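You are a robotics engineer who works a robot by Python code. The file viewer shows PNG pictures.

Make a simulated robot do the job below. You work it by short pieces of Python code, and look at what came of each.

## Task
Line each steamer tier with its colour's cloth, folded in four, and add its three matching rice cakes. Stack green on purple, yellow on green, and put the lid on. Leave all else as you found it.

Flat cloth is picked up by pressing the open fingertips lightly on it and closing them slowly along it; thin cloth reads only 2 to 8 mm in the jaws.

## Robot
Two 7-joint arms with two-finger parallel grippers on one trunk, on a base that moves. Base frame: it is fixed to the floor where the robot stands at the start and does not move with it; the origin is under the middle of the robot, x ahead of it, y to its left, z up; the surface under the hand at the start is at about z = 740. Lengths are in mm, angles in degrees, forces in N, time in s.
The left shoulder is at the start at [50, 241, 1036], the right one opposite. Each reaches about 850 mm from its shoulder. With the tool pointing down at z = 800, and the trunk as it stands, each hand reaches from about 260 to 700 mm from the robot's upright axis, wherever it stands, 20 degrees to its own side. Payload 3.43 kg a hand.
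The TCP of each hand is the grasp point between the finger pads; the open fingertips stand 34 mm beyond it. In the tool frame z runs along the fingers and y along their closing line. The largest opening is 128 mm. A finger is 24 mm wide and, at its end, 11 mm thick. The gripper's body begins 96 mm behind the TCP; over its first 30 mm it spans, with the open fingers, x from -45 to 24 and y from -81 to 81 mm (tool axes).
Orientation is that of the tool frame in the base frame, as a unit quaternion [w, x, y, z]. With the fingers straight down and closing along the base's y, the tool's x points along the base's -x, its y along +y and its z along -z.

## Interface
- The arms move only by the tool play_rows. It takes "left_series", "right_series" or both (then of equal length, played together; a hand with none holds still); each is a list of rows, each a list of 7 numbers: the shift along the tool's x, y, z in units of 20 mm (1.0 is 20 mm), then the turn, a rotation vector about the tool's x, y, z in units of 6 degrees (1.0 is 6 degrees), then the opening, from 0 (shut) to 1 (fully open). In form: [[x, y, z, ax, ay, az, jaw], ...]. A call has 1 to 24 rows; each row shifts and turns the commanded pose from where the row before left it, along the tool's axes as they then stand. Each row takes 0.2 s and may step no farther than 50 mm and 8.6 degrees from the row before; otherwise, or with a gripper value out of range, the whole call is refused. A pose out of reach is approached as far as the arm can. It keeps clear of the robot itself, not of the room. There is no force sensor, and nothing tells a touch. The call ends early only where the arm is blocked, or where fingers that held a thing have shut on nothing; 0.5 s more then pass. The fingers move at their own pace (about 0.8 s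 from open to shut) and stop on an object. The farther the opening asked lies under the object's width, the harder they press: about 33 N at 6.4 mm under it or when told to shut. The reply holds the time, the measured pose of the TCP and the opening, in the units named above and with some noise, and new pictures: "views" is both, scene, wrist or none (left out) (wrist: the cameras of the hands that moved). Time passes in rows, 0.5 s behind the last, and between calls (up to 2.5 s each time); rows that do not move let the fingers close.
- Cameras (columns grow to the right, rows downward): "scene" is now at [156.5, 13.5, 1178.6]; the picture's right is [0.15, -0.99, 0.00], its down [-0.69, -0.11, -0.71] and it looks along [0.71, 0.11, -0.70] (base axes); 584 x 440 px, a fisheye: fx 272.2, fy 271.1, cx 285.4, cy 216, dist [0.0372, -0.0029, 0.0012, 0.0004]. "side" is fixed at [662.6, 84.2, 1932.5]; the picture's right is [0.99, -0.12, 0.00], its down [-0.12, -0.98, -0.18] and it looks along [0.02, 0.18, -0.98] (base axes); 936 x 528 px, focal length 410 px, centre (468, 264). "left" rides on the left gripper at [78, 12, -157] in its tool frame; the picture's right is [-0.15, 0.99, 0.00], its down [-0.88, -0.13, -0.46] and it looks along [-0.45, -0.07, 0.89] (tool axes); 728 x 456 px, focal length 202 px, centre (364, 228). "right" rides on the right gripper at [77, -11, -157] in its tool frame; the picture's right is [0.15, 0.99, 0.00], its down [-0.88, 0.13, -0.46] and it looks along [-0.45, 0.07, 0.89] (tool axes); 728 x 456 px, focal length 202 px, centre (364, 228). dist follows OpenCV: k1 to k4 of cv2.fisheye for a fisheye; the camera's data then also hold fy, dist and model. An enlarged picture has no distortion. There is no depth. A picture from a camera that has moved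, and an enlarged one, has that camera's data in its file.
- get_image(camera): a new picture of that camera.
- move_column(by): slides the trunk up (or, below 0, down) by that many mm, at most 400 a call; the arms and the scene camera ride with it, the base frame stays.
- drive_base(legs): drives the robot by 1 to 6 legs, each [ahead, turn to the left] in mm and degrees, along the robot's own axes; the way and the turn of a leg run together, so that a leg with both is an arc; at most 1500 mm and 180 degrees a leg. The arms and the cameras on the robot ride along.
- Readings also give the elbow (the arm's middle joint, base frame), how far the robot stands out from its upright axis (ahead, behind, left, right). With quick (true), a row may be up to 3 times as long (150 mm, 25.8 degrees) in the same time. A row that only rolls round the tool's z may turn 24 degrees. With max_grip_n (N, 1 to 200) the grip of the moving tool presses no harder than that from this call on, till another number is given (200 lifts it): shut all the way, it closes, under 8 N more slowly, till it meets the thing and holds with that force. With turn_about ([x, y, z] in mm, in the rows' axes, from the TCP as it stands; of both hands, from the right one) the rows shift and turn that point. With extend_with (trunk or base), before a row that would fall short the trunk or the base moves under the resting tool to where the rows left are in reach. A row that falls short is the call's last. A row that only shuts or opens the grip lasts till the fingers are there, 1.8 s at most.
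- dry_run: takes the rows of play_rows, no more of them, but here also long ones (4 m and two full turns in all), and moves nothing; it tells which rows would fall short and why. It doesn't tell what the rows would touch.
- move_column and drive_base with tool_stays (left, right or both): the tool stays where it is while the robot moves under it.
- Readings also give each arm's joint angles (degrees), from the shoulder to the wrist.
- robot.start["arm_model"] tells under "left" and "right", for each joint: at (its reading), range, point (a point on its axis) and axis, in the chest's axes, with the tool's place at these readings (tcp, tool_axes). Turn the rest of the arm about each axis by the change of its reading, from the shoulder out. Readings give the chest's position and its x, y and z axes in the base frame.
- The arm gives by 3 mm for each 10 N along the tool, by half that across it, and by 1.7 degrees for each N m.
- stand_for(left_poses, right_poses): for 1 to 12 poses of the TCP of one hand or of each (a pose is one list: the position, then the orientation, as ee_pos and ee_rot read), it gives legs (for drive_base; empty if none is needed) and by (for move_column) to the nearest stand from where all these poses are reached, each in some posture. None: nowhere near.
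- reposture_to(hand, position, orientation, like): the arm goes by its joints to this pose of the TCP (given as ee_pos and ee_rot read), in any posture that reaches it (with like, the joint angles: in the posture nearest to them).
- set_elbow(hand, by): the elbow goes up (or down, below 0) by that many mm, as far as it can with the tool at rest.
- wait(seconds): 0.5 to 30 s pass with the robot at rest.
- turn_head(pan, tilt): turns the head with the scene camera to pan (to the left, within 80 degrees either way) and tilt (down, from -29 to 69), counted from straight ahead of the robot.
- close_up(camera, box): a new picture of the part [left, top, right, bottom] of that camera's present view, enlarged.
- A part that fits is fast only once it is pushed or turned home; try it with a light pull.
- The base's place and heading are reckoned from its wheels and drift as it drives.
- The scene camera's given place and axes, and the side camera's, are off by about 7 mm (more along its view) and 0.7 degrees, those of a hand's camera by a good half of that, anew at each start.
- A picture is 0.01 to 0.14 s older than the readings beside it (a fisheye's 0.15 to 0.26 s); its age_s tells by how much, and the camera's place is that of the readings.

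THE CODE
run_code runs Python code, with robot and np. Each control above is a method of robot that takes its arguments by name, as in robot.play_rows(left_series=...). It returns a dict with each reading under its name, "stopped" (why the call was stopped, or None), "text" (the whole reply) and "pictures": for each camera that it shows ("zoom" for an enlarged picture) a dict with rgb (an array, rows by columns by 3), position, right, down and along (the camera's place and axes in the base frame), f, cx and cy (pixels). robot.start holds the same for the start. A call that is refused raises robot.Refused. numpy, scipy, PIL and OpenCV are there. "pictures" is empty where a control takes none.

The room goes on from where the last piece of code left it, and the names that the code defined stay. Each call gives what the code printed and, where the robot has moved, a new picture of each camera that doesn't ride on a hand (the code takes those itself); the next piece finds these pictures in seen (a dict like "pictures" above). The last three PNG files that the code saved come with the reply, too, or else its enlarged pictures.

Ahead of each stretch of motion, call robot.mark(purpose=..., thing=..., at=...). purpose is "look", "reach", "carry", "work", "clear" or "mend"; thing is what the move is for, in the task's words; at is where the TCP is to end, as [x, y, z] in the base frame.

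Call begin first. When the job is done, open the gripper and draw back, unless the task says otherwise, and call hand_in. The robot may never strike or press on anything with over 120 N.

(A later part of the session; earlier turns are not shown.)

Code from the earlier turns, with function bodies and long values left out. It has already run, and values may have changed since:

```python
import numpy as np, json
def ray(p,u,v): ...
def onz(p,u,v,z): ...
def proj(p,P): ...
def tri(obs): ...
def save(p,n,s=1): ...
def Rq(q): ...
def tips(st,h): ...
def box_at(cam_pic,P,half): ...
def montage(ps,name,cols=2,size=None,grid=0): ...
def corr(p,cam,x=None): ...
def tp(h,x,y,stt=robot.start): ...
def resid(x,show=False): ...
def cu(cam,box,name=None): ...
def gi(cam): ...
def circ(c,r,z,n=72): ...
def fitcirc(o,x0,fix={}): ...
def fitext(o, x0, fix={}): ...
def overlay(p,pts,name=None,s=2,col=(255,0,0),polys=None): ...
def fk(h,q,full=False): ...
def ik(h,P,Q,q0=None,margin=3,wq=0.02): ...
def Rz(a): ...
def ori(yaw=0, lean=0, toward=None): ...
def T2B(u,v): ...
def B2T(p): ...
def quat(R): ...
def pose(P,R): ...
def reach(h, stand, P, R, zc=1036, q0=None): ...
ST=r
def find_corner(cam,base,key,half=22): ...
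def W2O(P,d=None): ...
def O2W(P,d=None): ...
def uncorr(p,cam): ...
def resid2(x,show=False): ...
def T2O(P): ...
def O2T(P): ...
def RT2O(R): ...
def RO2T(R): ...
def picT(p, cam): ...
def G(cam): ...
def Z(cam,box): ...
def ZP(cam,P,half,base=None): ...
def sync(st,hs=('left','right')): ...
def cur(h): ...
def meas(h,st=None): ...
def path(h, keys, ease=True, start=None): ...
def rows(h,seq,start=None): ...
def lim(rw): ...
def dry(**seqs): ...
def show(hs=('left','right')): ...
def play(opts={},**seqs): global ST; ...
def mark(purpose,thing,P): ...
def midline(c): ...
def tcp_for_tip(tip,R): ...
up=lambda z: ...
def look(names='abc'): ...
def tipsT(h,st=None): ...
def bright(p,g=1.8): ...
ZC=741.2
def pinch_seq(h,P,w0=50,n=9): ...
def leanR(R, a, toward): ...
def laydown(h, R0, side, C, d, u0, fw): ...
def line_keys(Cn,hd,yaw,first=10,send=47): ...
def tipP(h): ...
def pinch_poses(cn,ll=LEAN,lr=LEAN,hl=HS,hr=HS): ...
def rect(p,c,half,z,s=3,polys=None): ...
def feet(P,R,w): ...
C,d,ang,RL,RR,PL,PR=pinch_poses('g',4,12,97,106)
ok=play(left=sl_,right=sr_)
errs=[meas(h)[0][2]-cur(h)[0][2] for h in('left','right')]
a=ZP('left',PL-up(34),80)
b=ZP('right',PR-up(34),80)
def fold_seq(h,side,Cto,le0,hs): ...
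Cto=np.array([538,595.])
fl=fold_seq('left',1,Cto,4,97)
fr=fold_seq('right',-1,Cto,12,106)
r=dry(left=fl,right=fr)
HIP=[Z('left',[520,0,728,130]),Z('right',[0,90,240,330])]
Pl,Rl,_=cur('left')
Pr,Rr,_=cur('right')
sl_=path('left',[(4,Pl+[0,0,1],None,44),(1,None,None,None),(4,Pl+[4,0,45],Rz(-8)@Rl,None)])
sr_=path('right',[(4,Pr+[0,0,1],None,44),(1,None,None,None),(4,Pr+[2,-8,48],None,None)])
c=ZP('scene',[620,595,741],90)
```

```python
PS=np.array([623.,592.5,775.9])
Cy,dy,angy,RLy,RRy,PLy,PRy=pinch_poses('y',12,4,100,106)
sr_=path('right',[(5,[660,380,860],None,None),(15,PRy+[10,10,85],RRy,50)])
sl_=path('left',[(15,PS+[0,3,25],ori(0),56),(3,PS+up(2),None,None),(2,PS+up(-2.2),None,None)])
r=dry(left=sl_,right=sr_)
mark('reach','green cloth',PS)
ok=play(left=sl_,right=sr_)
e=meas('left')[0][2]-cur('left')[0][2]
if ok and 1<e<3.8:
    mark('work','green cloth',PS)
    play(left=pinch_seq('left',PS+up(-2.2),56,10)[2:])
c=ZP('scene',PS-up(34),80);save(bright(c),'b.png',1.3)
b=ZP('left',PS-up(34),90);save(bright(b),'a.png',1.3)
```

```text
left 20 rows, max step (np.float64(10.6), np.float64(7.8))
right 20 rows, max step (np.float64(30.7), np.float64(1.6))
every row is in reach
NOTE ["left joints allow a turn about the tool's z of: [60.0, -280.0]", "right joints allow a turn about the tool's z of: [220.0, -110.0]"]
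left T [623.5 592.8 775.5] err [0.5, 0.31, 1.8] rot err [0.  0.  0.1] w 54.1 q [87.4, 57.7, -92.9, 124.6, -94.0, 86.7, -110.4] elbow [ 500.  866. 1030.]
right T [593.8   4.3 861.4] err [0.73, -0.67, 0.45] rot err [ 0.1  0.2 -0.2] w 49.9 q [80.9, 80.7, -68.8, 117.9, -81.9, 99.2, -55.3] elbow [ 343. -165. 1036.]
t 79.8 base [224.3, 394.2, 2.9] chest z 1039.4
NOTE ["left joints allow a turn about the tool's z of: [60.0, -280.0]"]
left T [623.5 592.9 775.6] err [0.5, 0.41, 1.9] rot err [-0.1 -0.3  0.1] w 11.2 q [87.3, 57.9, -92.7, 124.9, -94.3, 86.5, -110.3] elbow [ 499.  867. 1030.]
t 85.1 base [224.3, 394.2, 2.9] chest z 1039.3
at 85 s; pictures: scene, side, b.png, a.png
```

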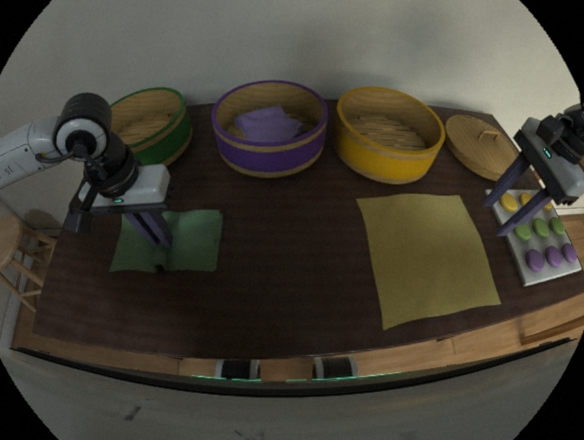

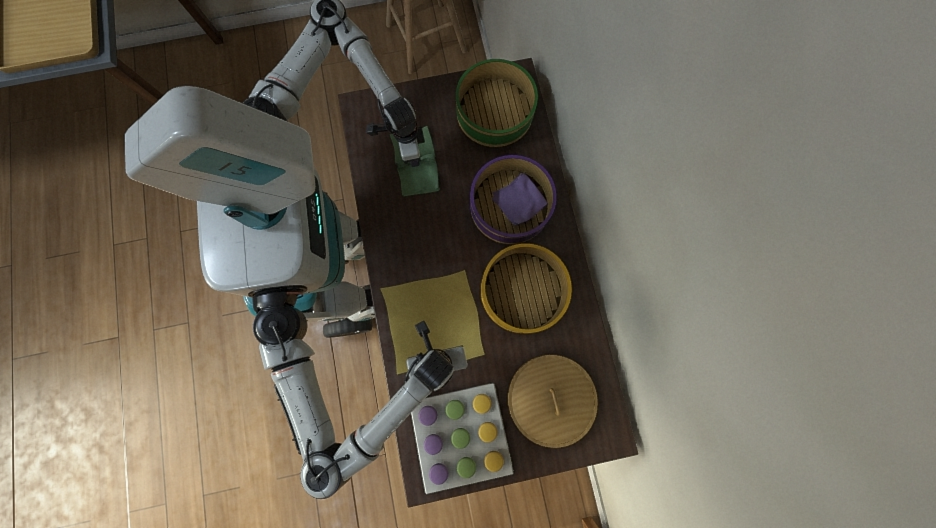

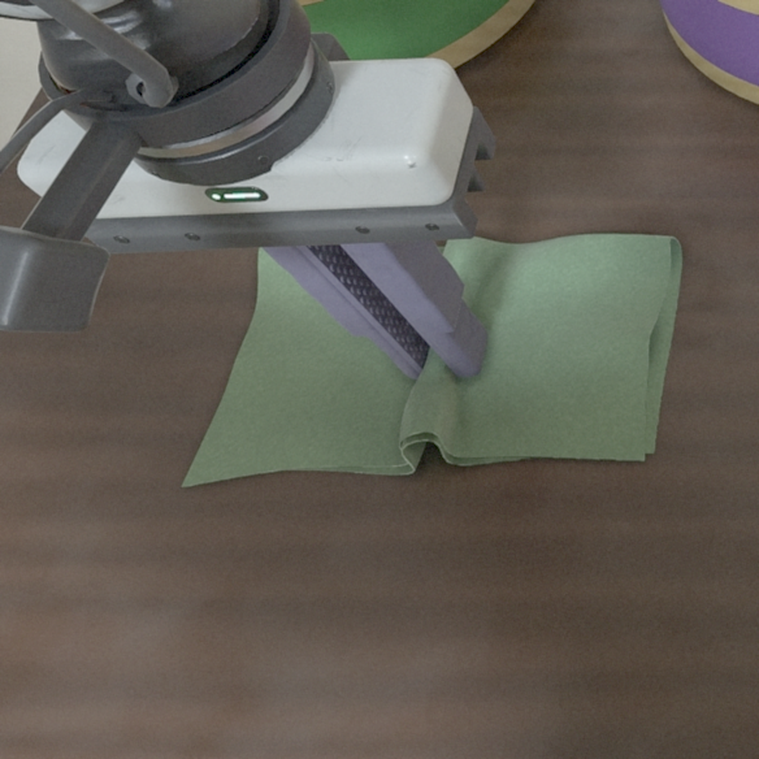

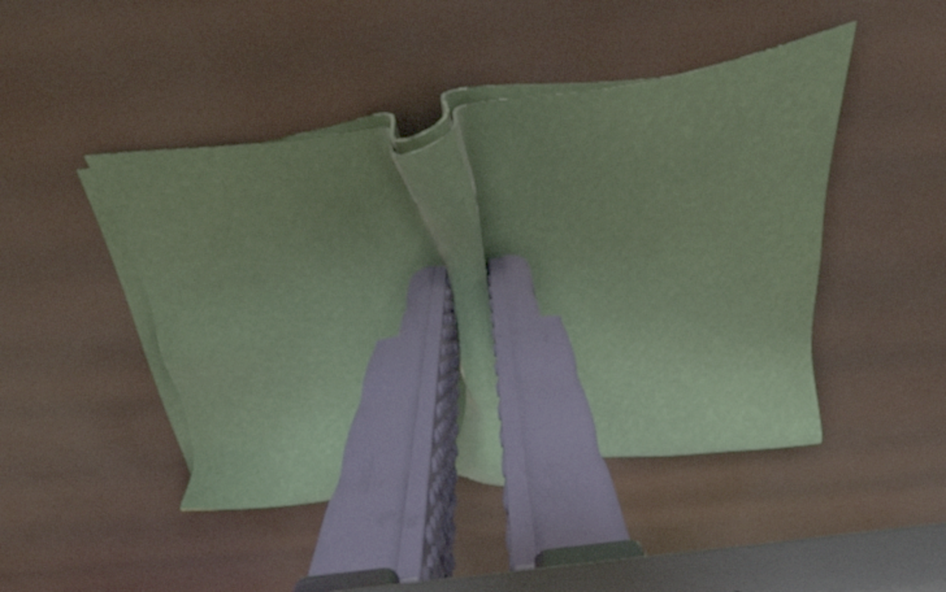

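```python
mark('carry','green cloth',PS+[15,10,135])
play(left=path('left',[(2,PS+up(2),None,None),(2,PS+up(4),None,None)]))
if 2.6<ST['left_grip_width']<6:
    play(left=path('left',[(7,PS+[3,0,100],None,None),(3,PS+[15,10,138],Rz(10)@ori(0),None)]))
Pt=tipP('left')
c=ZP('scene',Pt-up(50),80);save(bright(c),'b.png',1.3)
b=ZP('left',Pt-up(40),80);save(bright(b),'a.png',1.3)
```

```text
NOTE ["left joints allow a turn about the tool's z of: [60.0, -280.0]"]
left T [623.5 593.  780.1] err [0.51, 0.51, 0.2] rot err [-0.1 -0.2  0.1] w 10.9 q [87.8, 58.0, -92.3, 124.9, -93.5, 87.1, -110.4] elbow [ 499.  867. 1031.]
t 86.2 base [224.3, 394.2, 2.9] chest z 1039.3
at 86 s; pictures: scene, side, b.png, a.png
```

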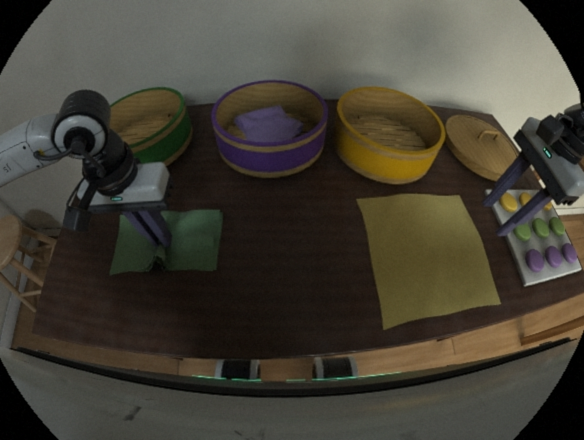

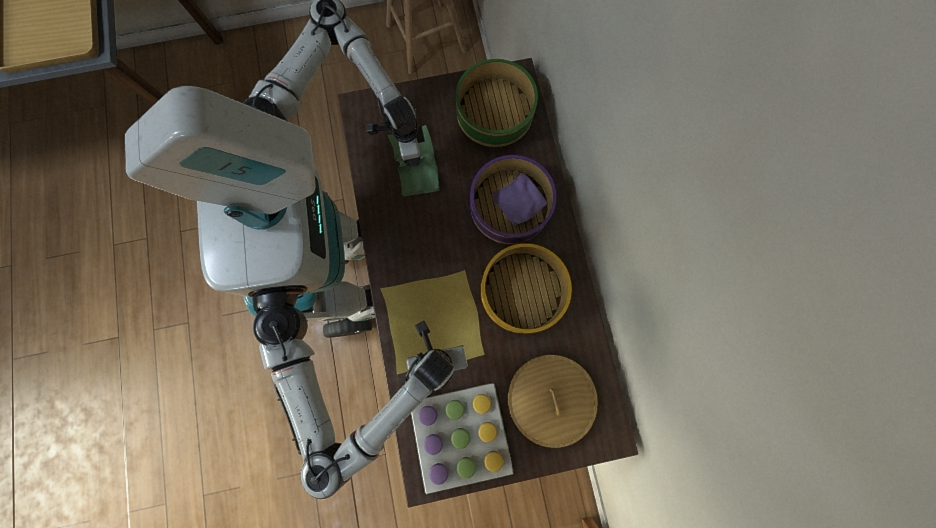

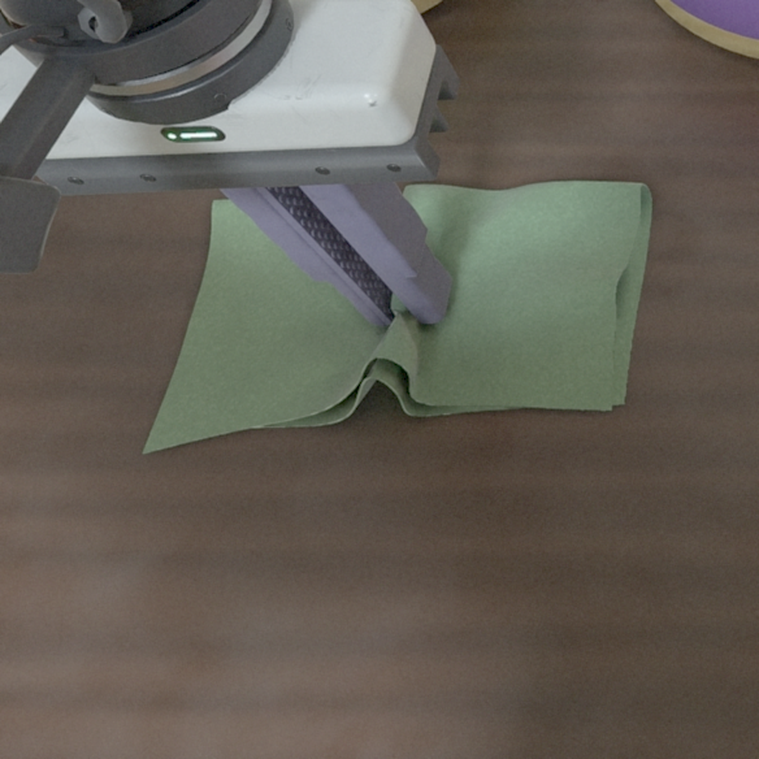

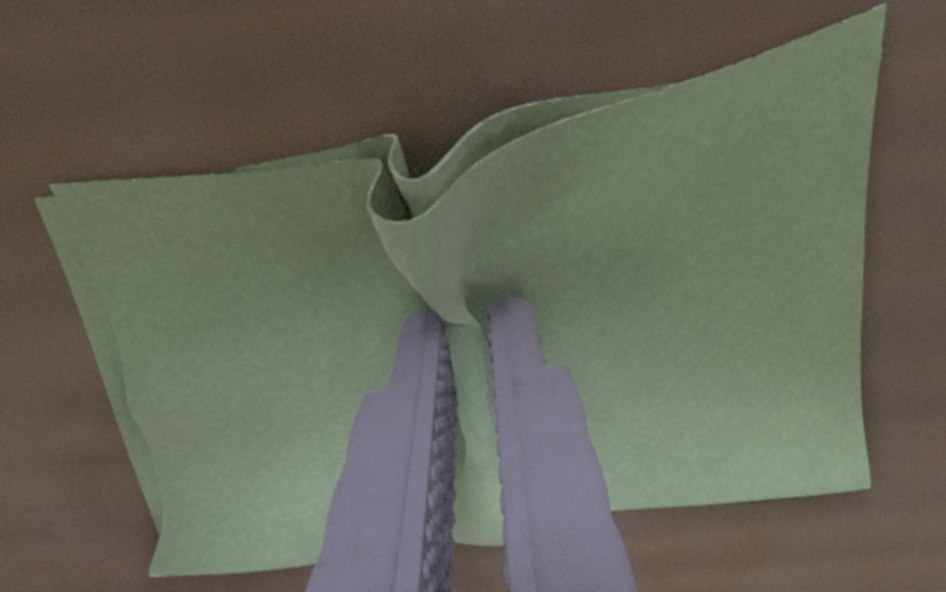

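```python
play(left=path('left',[(4,PS+up(28),None,None)]))
Pt=tipP('left')
c=ZP('scene',Pt-up(20),60);save(bright(c),'b.png',1.3)
b=ZP('left',Pt-up(10),70);save(bright(b),'a.png',1.3)
```

```text
NOTE ["left joints allow a turn about the tool's z of: [60.0, -280.0]"]
left T [623.6 592.8 804.4] err [0.59, 0.3, 0.5] rot err [-0.2 -0.3  0.1] w 10.9 q [90.2, 58.1, -90.0, 125.1, -90.0, 89.8, -110.3] elbow [ 498.  867. 1040.]
t 87.4 base [224.3, 394.2, 2.9] chest z 1039.3
at 88 s; pictures: scene, side, b.png, a.png
```

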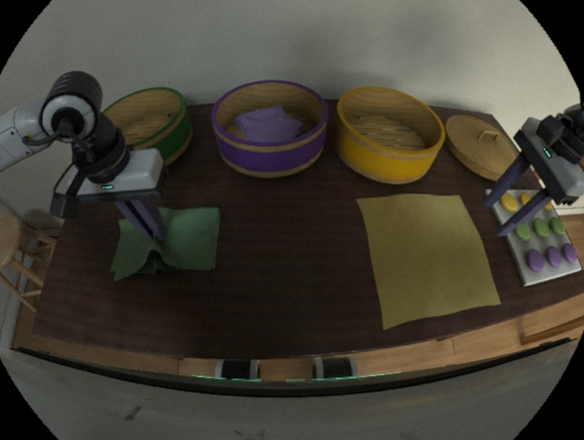

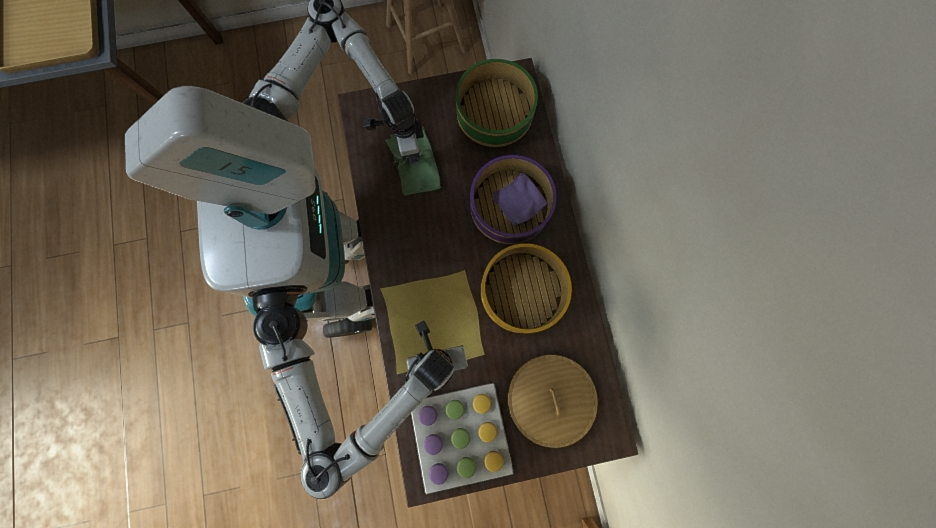

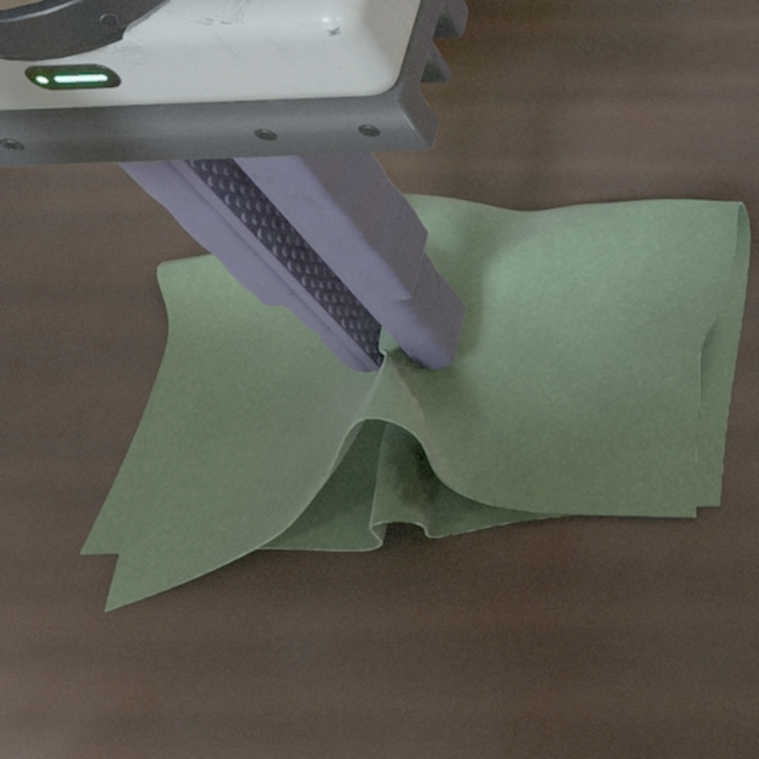

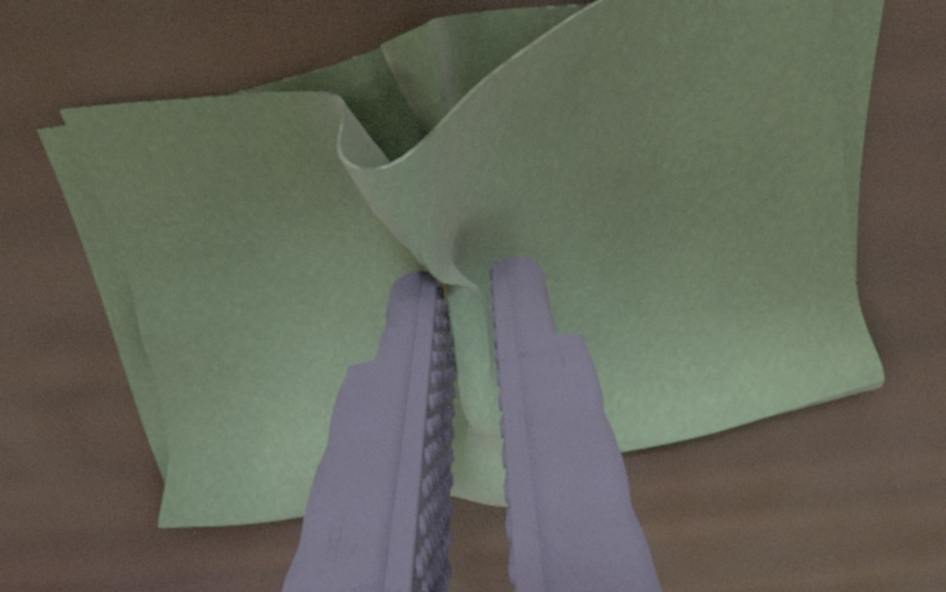

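```python
mark('mend','green cloth',PS)
s=path('left',[(6,PS+up(-1.5),None,None)])
p,r_,_=s[-1]
s+=[(p,r_,w) for w in np.linspace(16,60,9)]
play(left=s)
c=ZP('scene',PS-up(34),80);save(bright(c),'b.png',1.3)
b=ZP('left',PS-up(34),90);save(bright(b),'a.png',1.3)
```

```text
NOTE ["left joints allow a turn about the tool's z of: [60.0, -280.0]"]
left T [623.7 592.7 775.5] err [0.69, 0.19, 1.1] rot err [-0.  -0.3  0.3] w 59.4 q [89.5, 57.8, -94.5, 124.9, -93.3, 86.0, -110.1] elbow [ 500.  866. 1033.]
t 96.2 base [224.3, 394.2, 2.9] chest z 1035.7
at 96 s; pictures: scene, side, b.png, a.png
```

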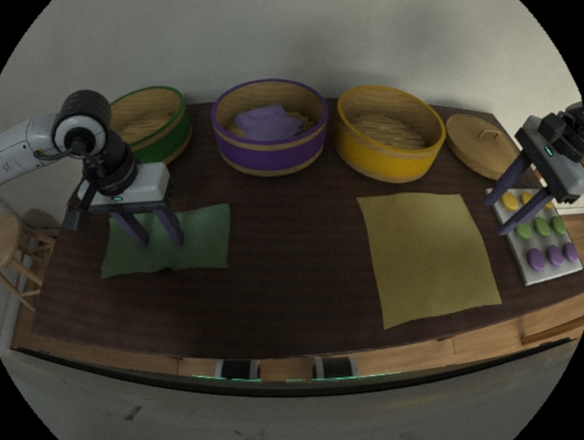

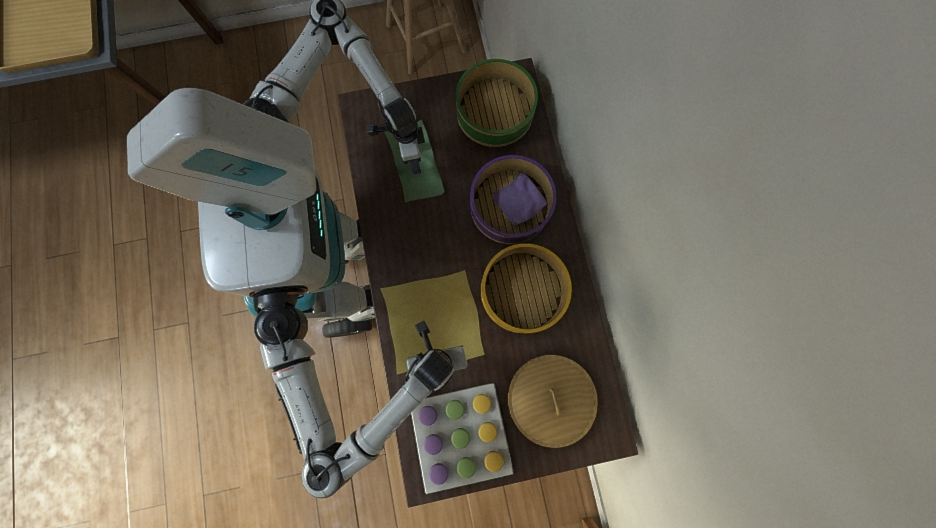

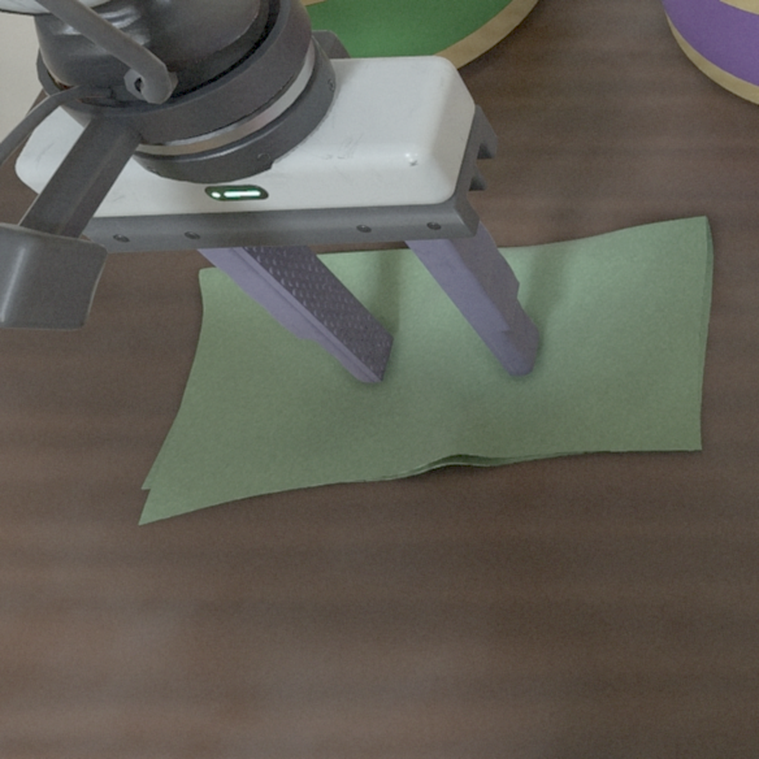

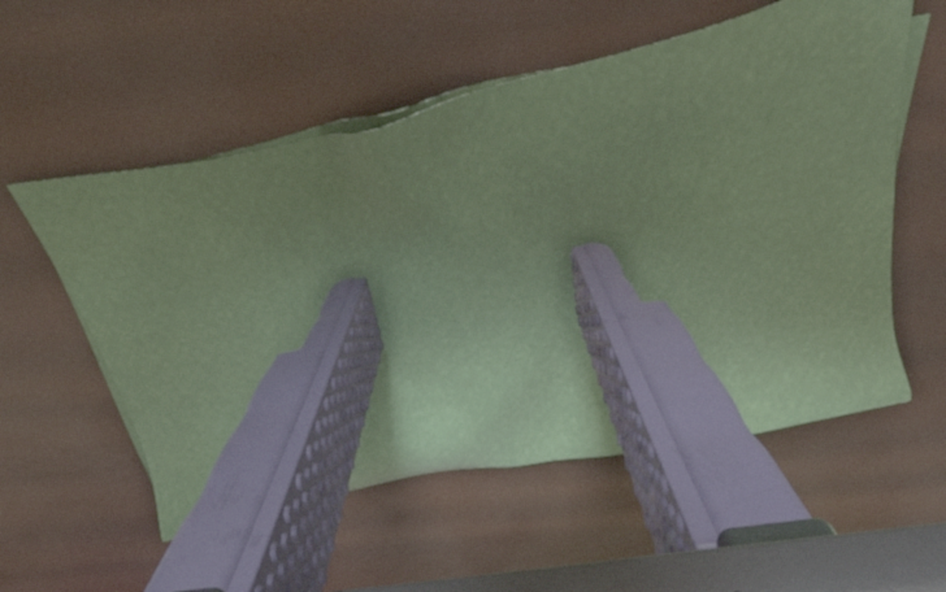

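```python
c=ZP('scene',[620,595,741],90);P,R,w=meas('left')
i1=rect(c,[620,595],150,743,2.4,feet(P,R,w));i2=rect(G('left'),[620,595],150,743,2.4,feet(P,R,w))
montage([i1,i2],'a.png')
```

```text
a.png tile 720 720
at 96 s; pictures: a.png
```

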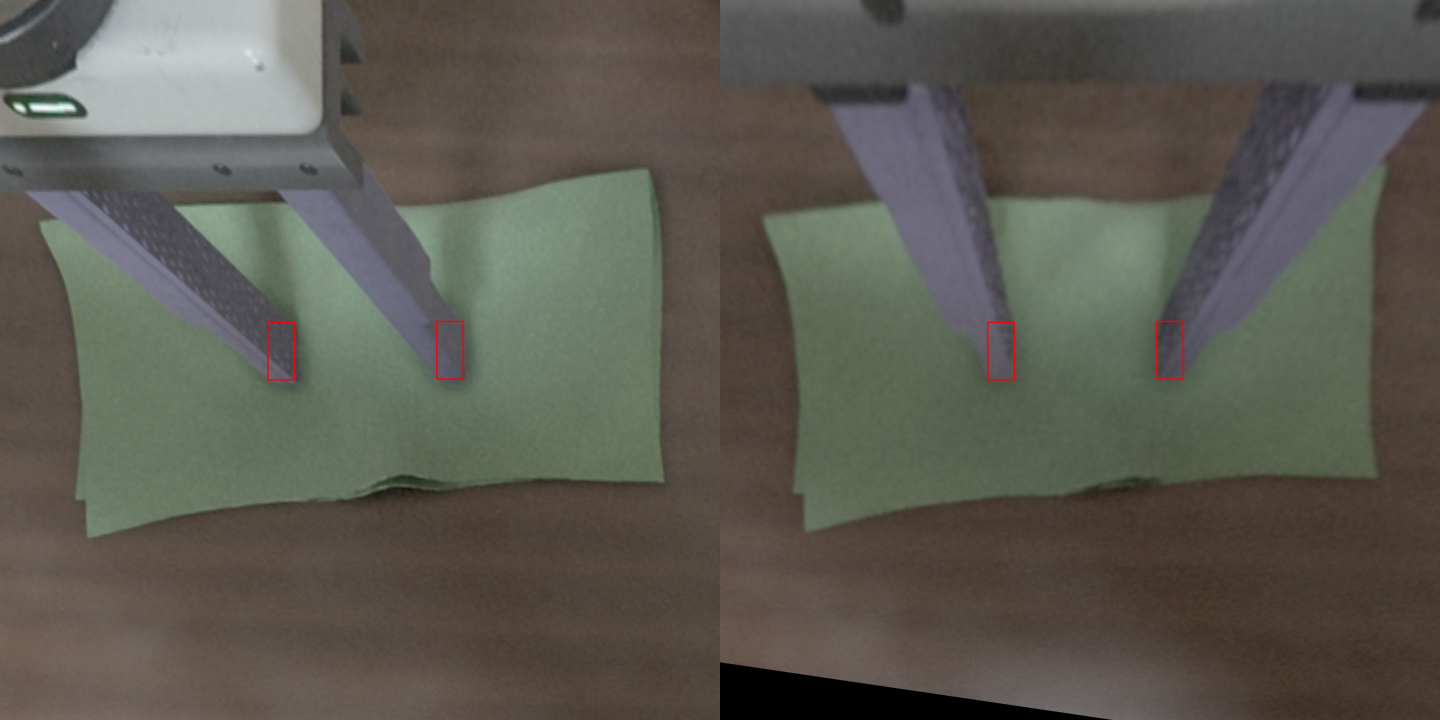

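```python
PS=np.array([624.,588.3,775.9])
mark('mend','green cloth',PS)
s=path('left',[(2,PS+[0,3,6],ori(1),None),(2,PS+up(4),ori(4),64),(2,PS+up(-2.7),None,None)])
p,r_,_=s[-1]
s+=[(p,r_,w) for w in list(np.linspace(64,14,11)[1:])+[0,0,0]]
play(left=s)
c=ZP('scene',PS-up(34),80);save(bright(c),'b.png',1.3)
b=ZP('left',PS-up(34),90);save(bright(b),'a.png',1.3)
```

```text
NOTE ["left joints allow a turn about the tool's z of: [60.0, -270.0]"]
left T [624.7 588.4 775.5] err [0.7, 0.08, 2.3] rot err [-0.  -0.3 -0.2] w 11.0 q [89.1, 56.9, -94.0, 124.6, -93.4, 86.3, -105.9] elbow [ 504.  864. 1031.]
t 102.9 base [224.3, 394.2, 2.9] chest z 1035.7
at 103 s; pictures: scene, side, b.png, a.png
```

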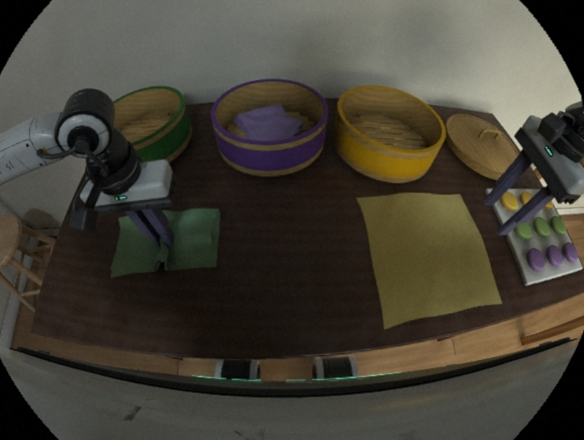

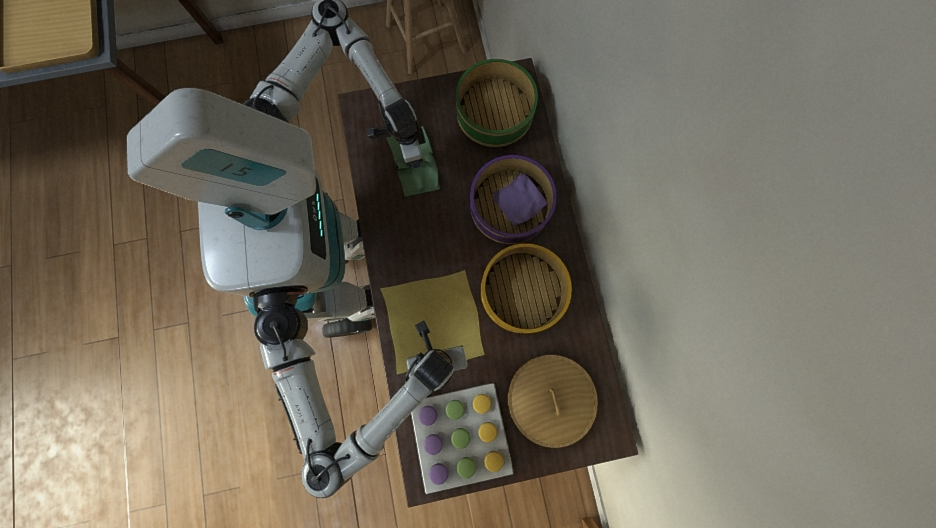

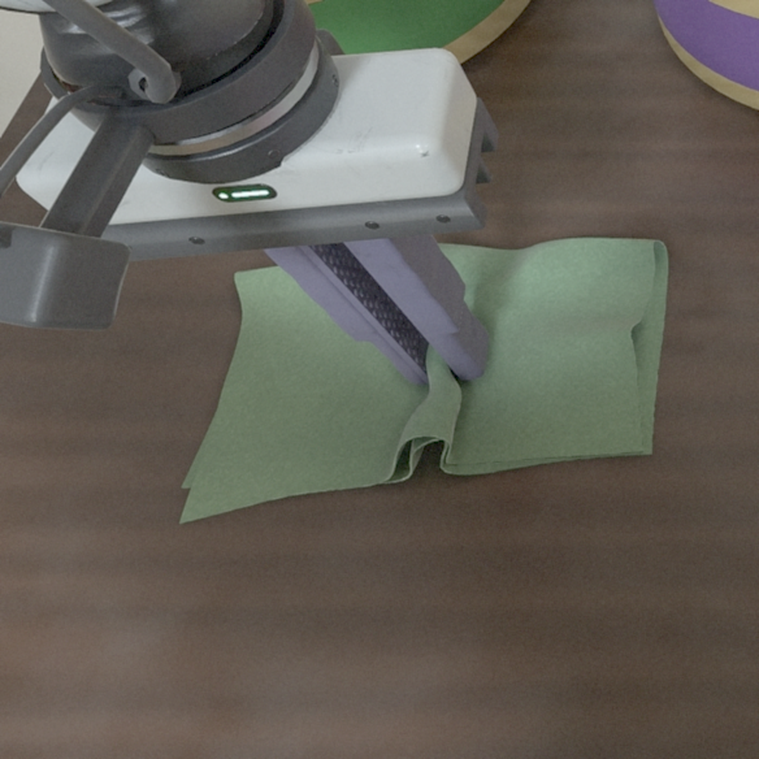

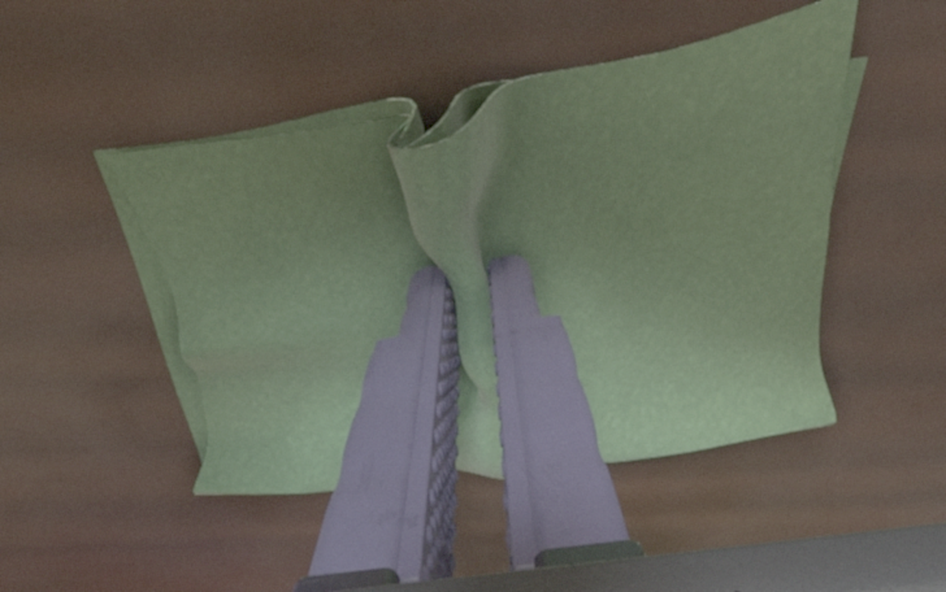

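```python
c=ZP('scene',PS-up(26)-[15,0,0],34);save(bright(c),'b.png',1.6)
b=ZP('left',PS-up(22)-[10,0,0],38);save(bright(b),'a.png',1.6)
print(G('right')['rgb'].shape)
```

```text
(456, 728, 3)
at 103 s; pictures: b.png, a.png
```

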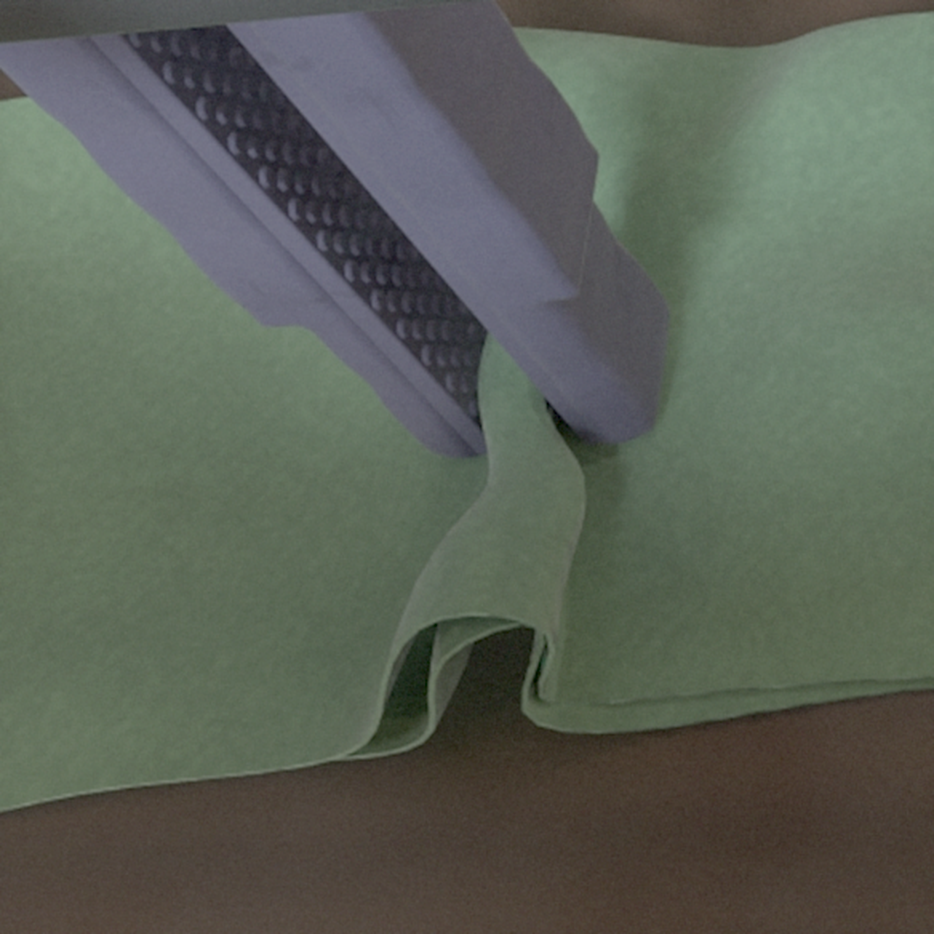

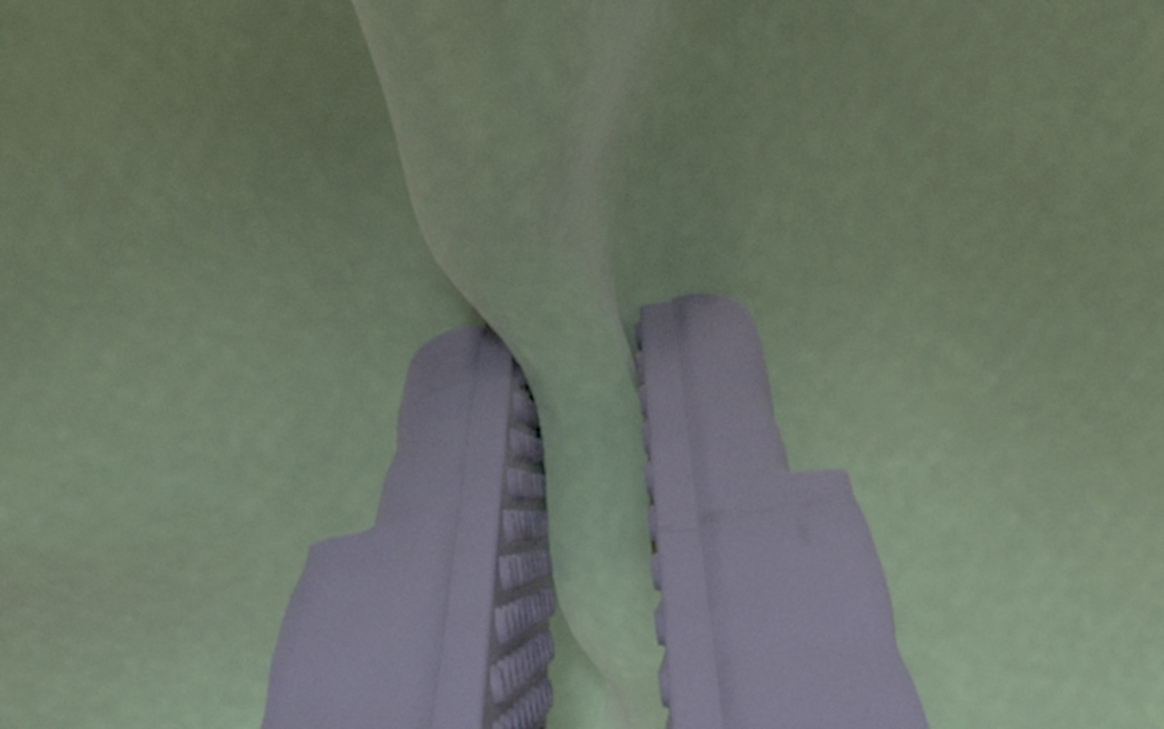

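```python
yv=Rz(4)@np.array([0,1.,0])
PS2=PS+5.5*yv
mark('mend','green cloth',PS2)
s=path('left',[(1,PS+up(1.5),None,14),(1,PS+up(3.5)+1.5*yv,None,18),(2,PS2+up(3.5),None,22),(2,PS2+up(-2.7),None,None)])
p,r_,_=s[-1]
s+=[(p,r_,w) for w in [22,17,12,6,0,0]]
play(left=s)
c=ZP('scene',PS-up(34),70);save(bright(c),'b.png',1.3)
b=ZP('left',PS-up(34),80);save(bright(b),'a.png',1.3)
```

```text
NOTE ["left joints allow a turn about the tool's z of: [60.0, -280.0]"]
left T [624.4 594.1 775.5] err [0.8, 0.35, 2.3] rot err [-0.  -0.2 -0.3] w 11.0 q [89.0, 57.9, -93.8, 124.7, -93.4, 86.4, -106.9] elbow [ 499.  867. 1031.]
t 106.2 base [224.3, 394.2, 2.9] chest z 1035.7
at 106 s; pictures: scene, side, b.png, a.png
```

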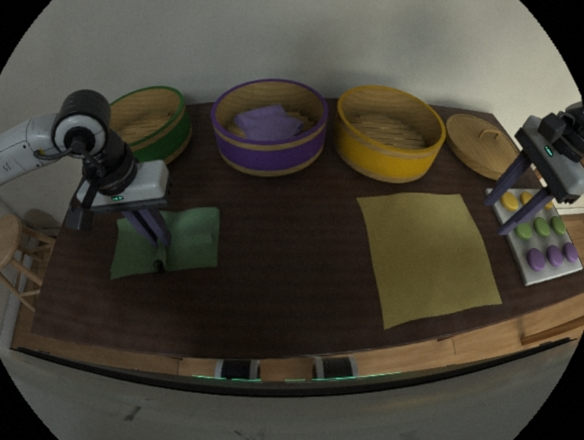

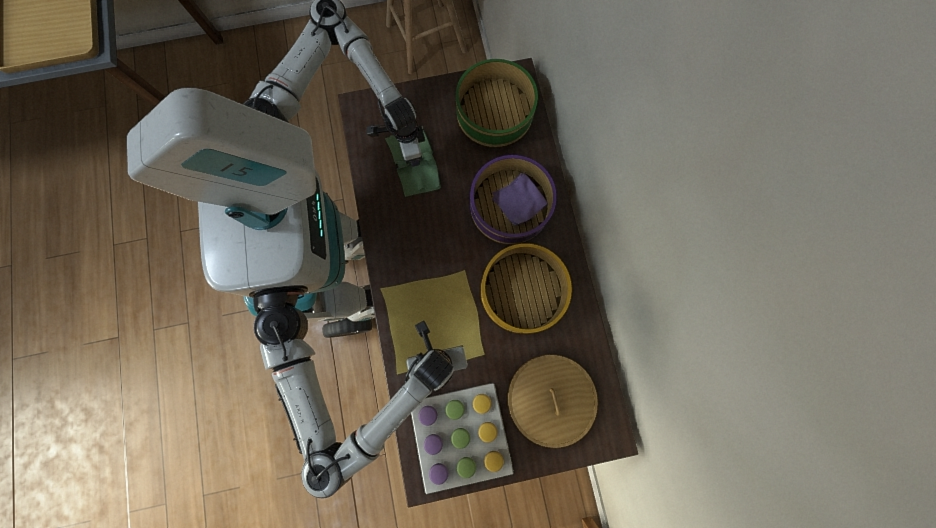

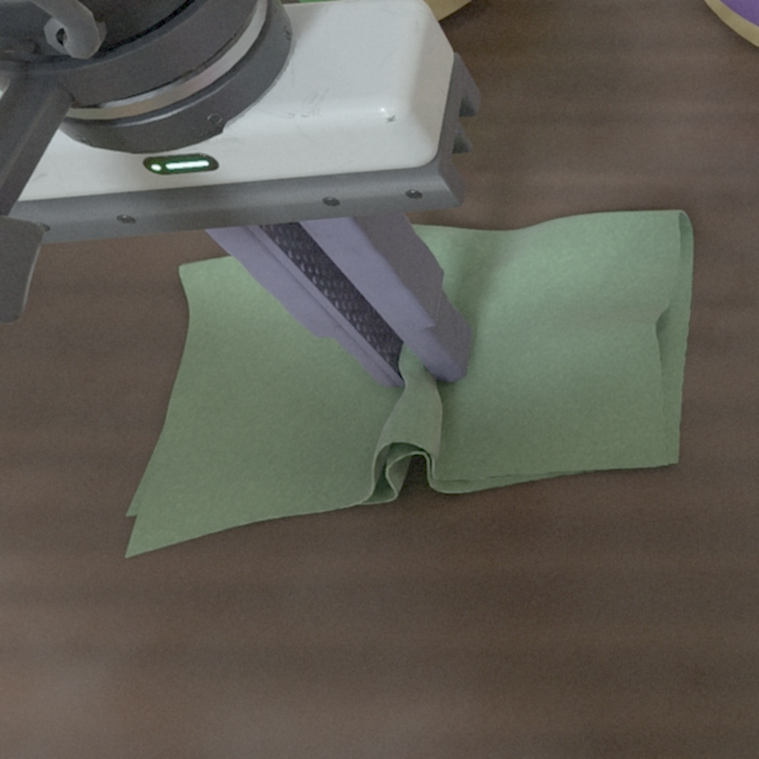

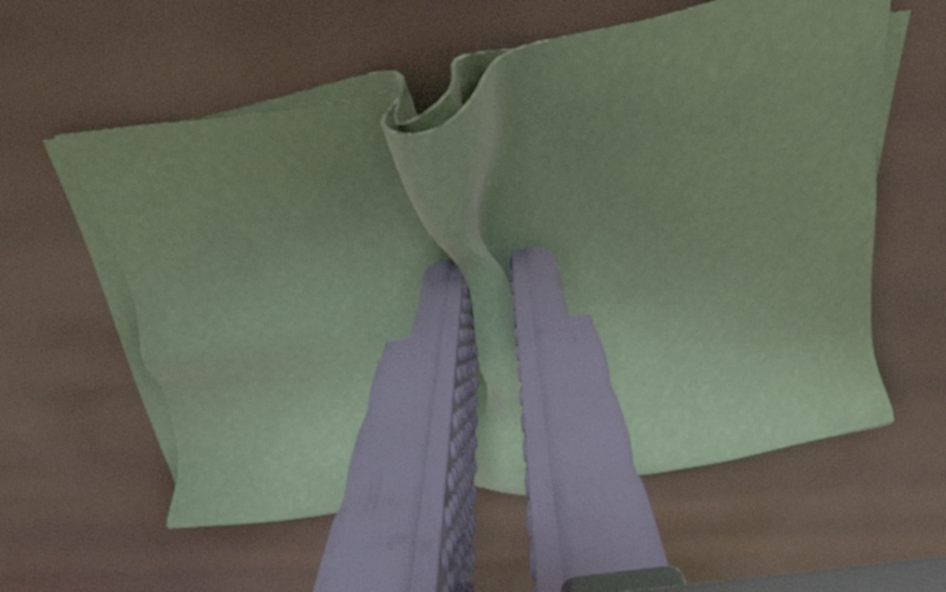

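```python
c=ZP('scene',[620,595,741],90);P,R,w=meas('left')
i1=rect(c,[620,595],130,743,2.8,feet(P,R,w));i2=rect(G('left'),[620,595],130,743,2.8,feet(P,R,w))
montage([i1,i2],'c.png')
c=ZP('scene',[585,594,750],30);save(bright(c),'b.png',1.6)
b=ZP('left',[580,594,752],38);save(bright(b),'a.png',1.6)
```

```text
c.png tile 728 728
at 106 s; pictures: c.png, b.png, a.png
```

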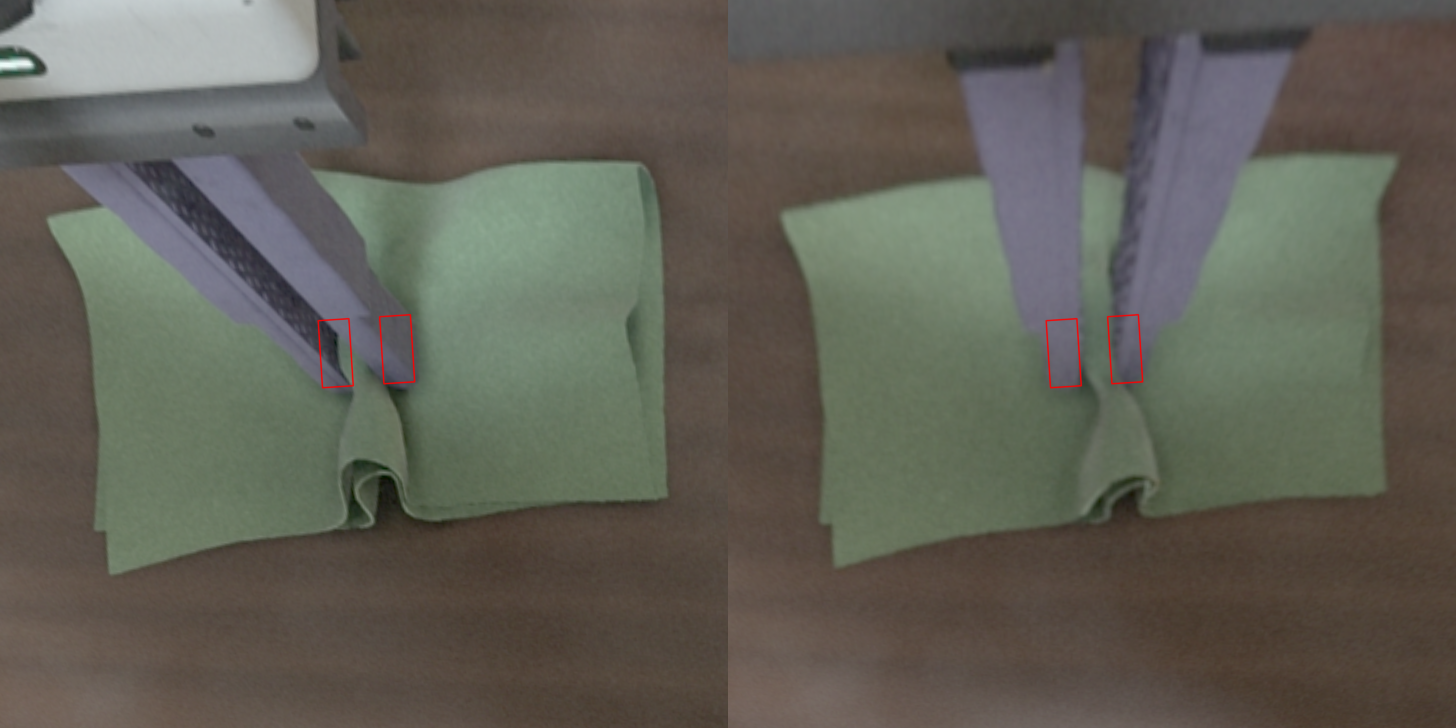

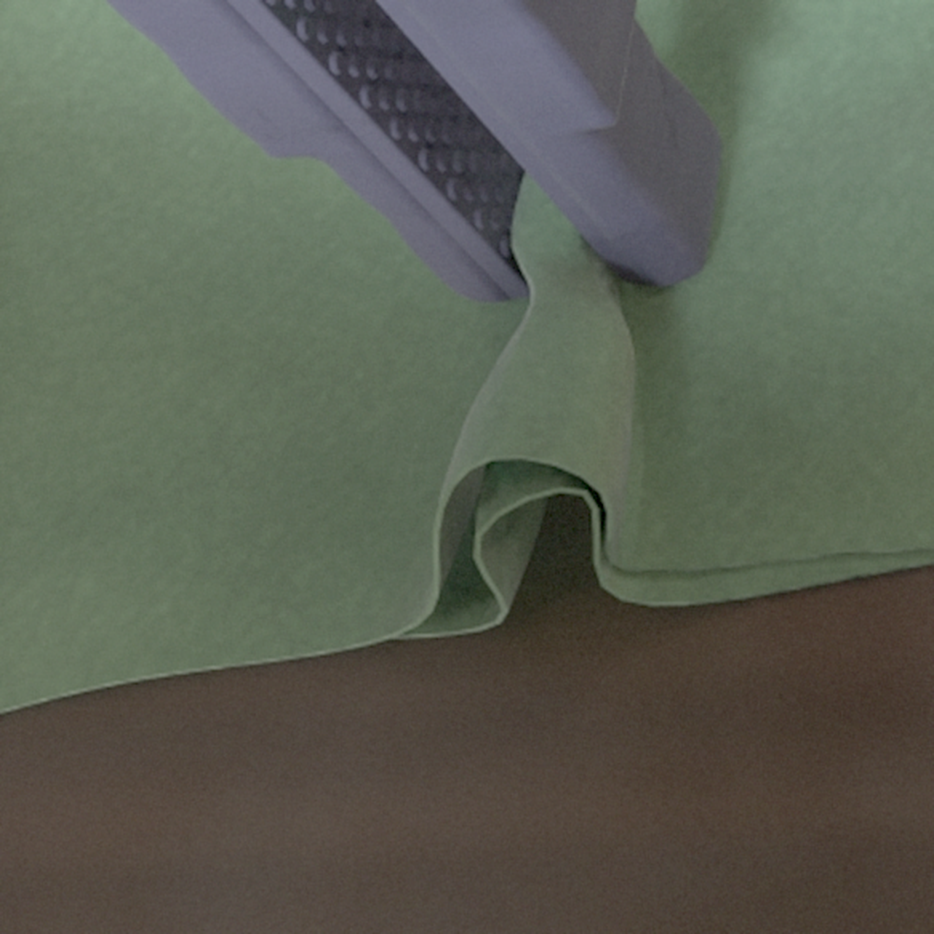

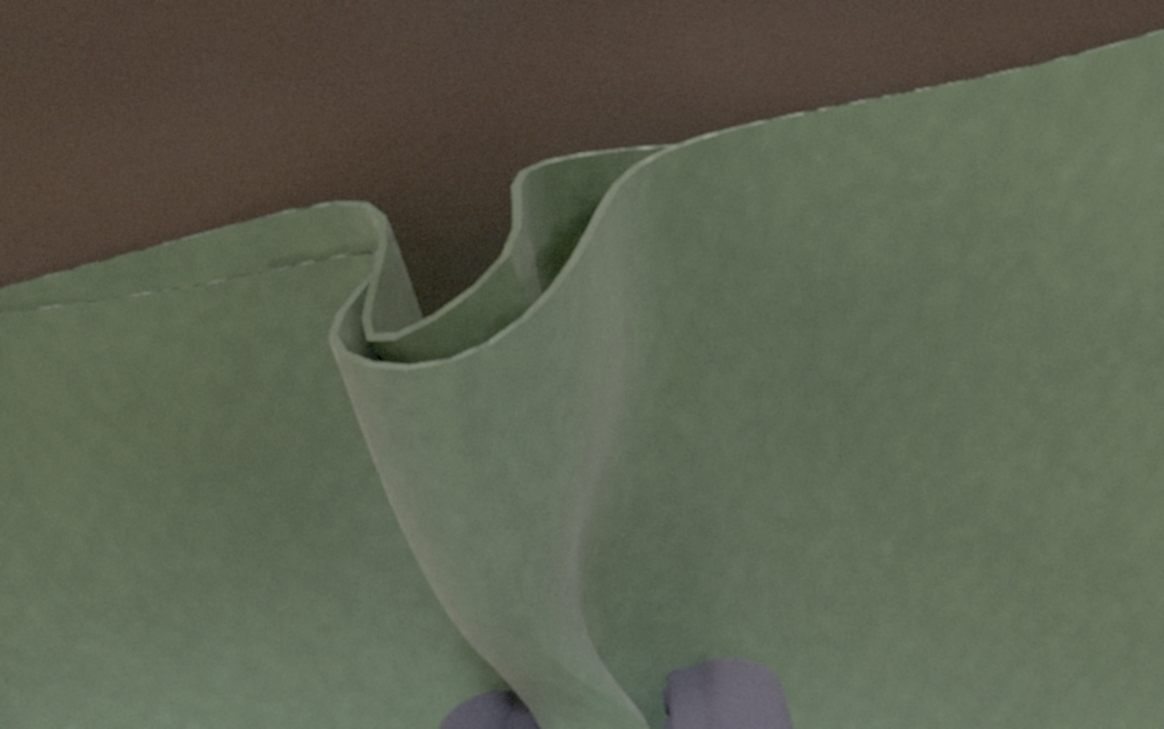

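```python
PS3=PS2+3.2*yv
mark('mend','green cloth',PS3)
p,r_,_=cur('left')
s=[(p+up(0.7),r_,w) for w in np.linspace(18,62,7)]
s+=path('left',[(1,PS2+up(1),None,None),(1,PS2+up(4)+1*yv,None,None),(1,PS3+up(4),None,56),(2,PS3+up(-3.3),None,None)],start=s[-1])
play(left=s)
c=ZP('scene',[620,595,741],90);P,R,w=meas('left')
i1=rect(c,[620,595],130,743,2.8,feet(P,R,w));i2=rect(G('left'),[620,595],130,743,2.8,feet(P,R,w))
montage([i1,i2],'c.png')
p,r_,_=cur('left')
play(left=[(p,r_,w) for w in list(np.linspace(56,14,11)[1:])+[7,0,0]])
c=ZP('scene',PS3-up(34),70);save(bright(c),'b.png',1.3)
b=ZP('left',PS3-up(34),80);save(bright(b),'a.png',1.3)
```

```text
NOTE ["left joints allow a turn about the tool's z of: [60.0, -280.0]"]
left T [623.8 597.5 775.4] err [0.43, 0.52, 2.8] rot err [-0.  -0.3  0.3] w 56.0 q [88.7, 58.7, -93.6, 124.9, -93.6, 86.4, -107.0] elbow [ 496.  870. 1030.]
t 115.3 base [224.3, 394.2, 2.9] chest z 1035.8
c.png tile 728 728
NOTE ["left joints allow a turn about the tool's z of: [60.0, -280.0]"]
left T [624.1 596.9 775.6] err [0.68, -0.1, 3.0] rot err [-0.1 -0.5  0.2] w 2.1 q [88.6, 58.7, -93.4, 125.0, -93.5, 86.3, -107.1] elbow [ 495.  870. 1030.]
t 120.9 base [224.3, 394.2, 2.9] chest z 1035.7
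at 121 s; pictures: scene, side, c.png, b.png, a.png
```

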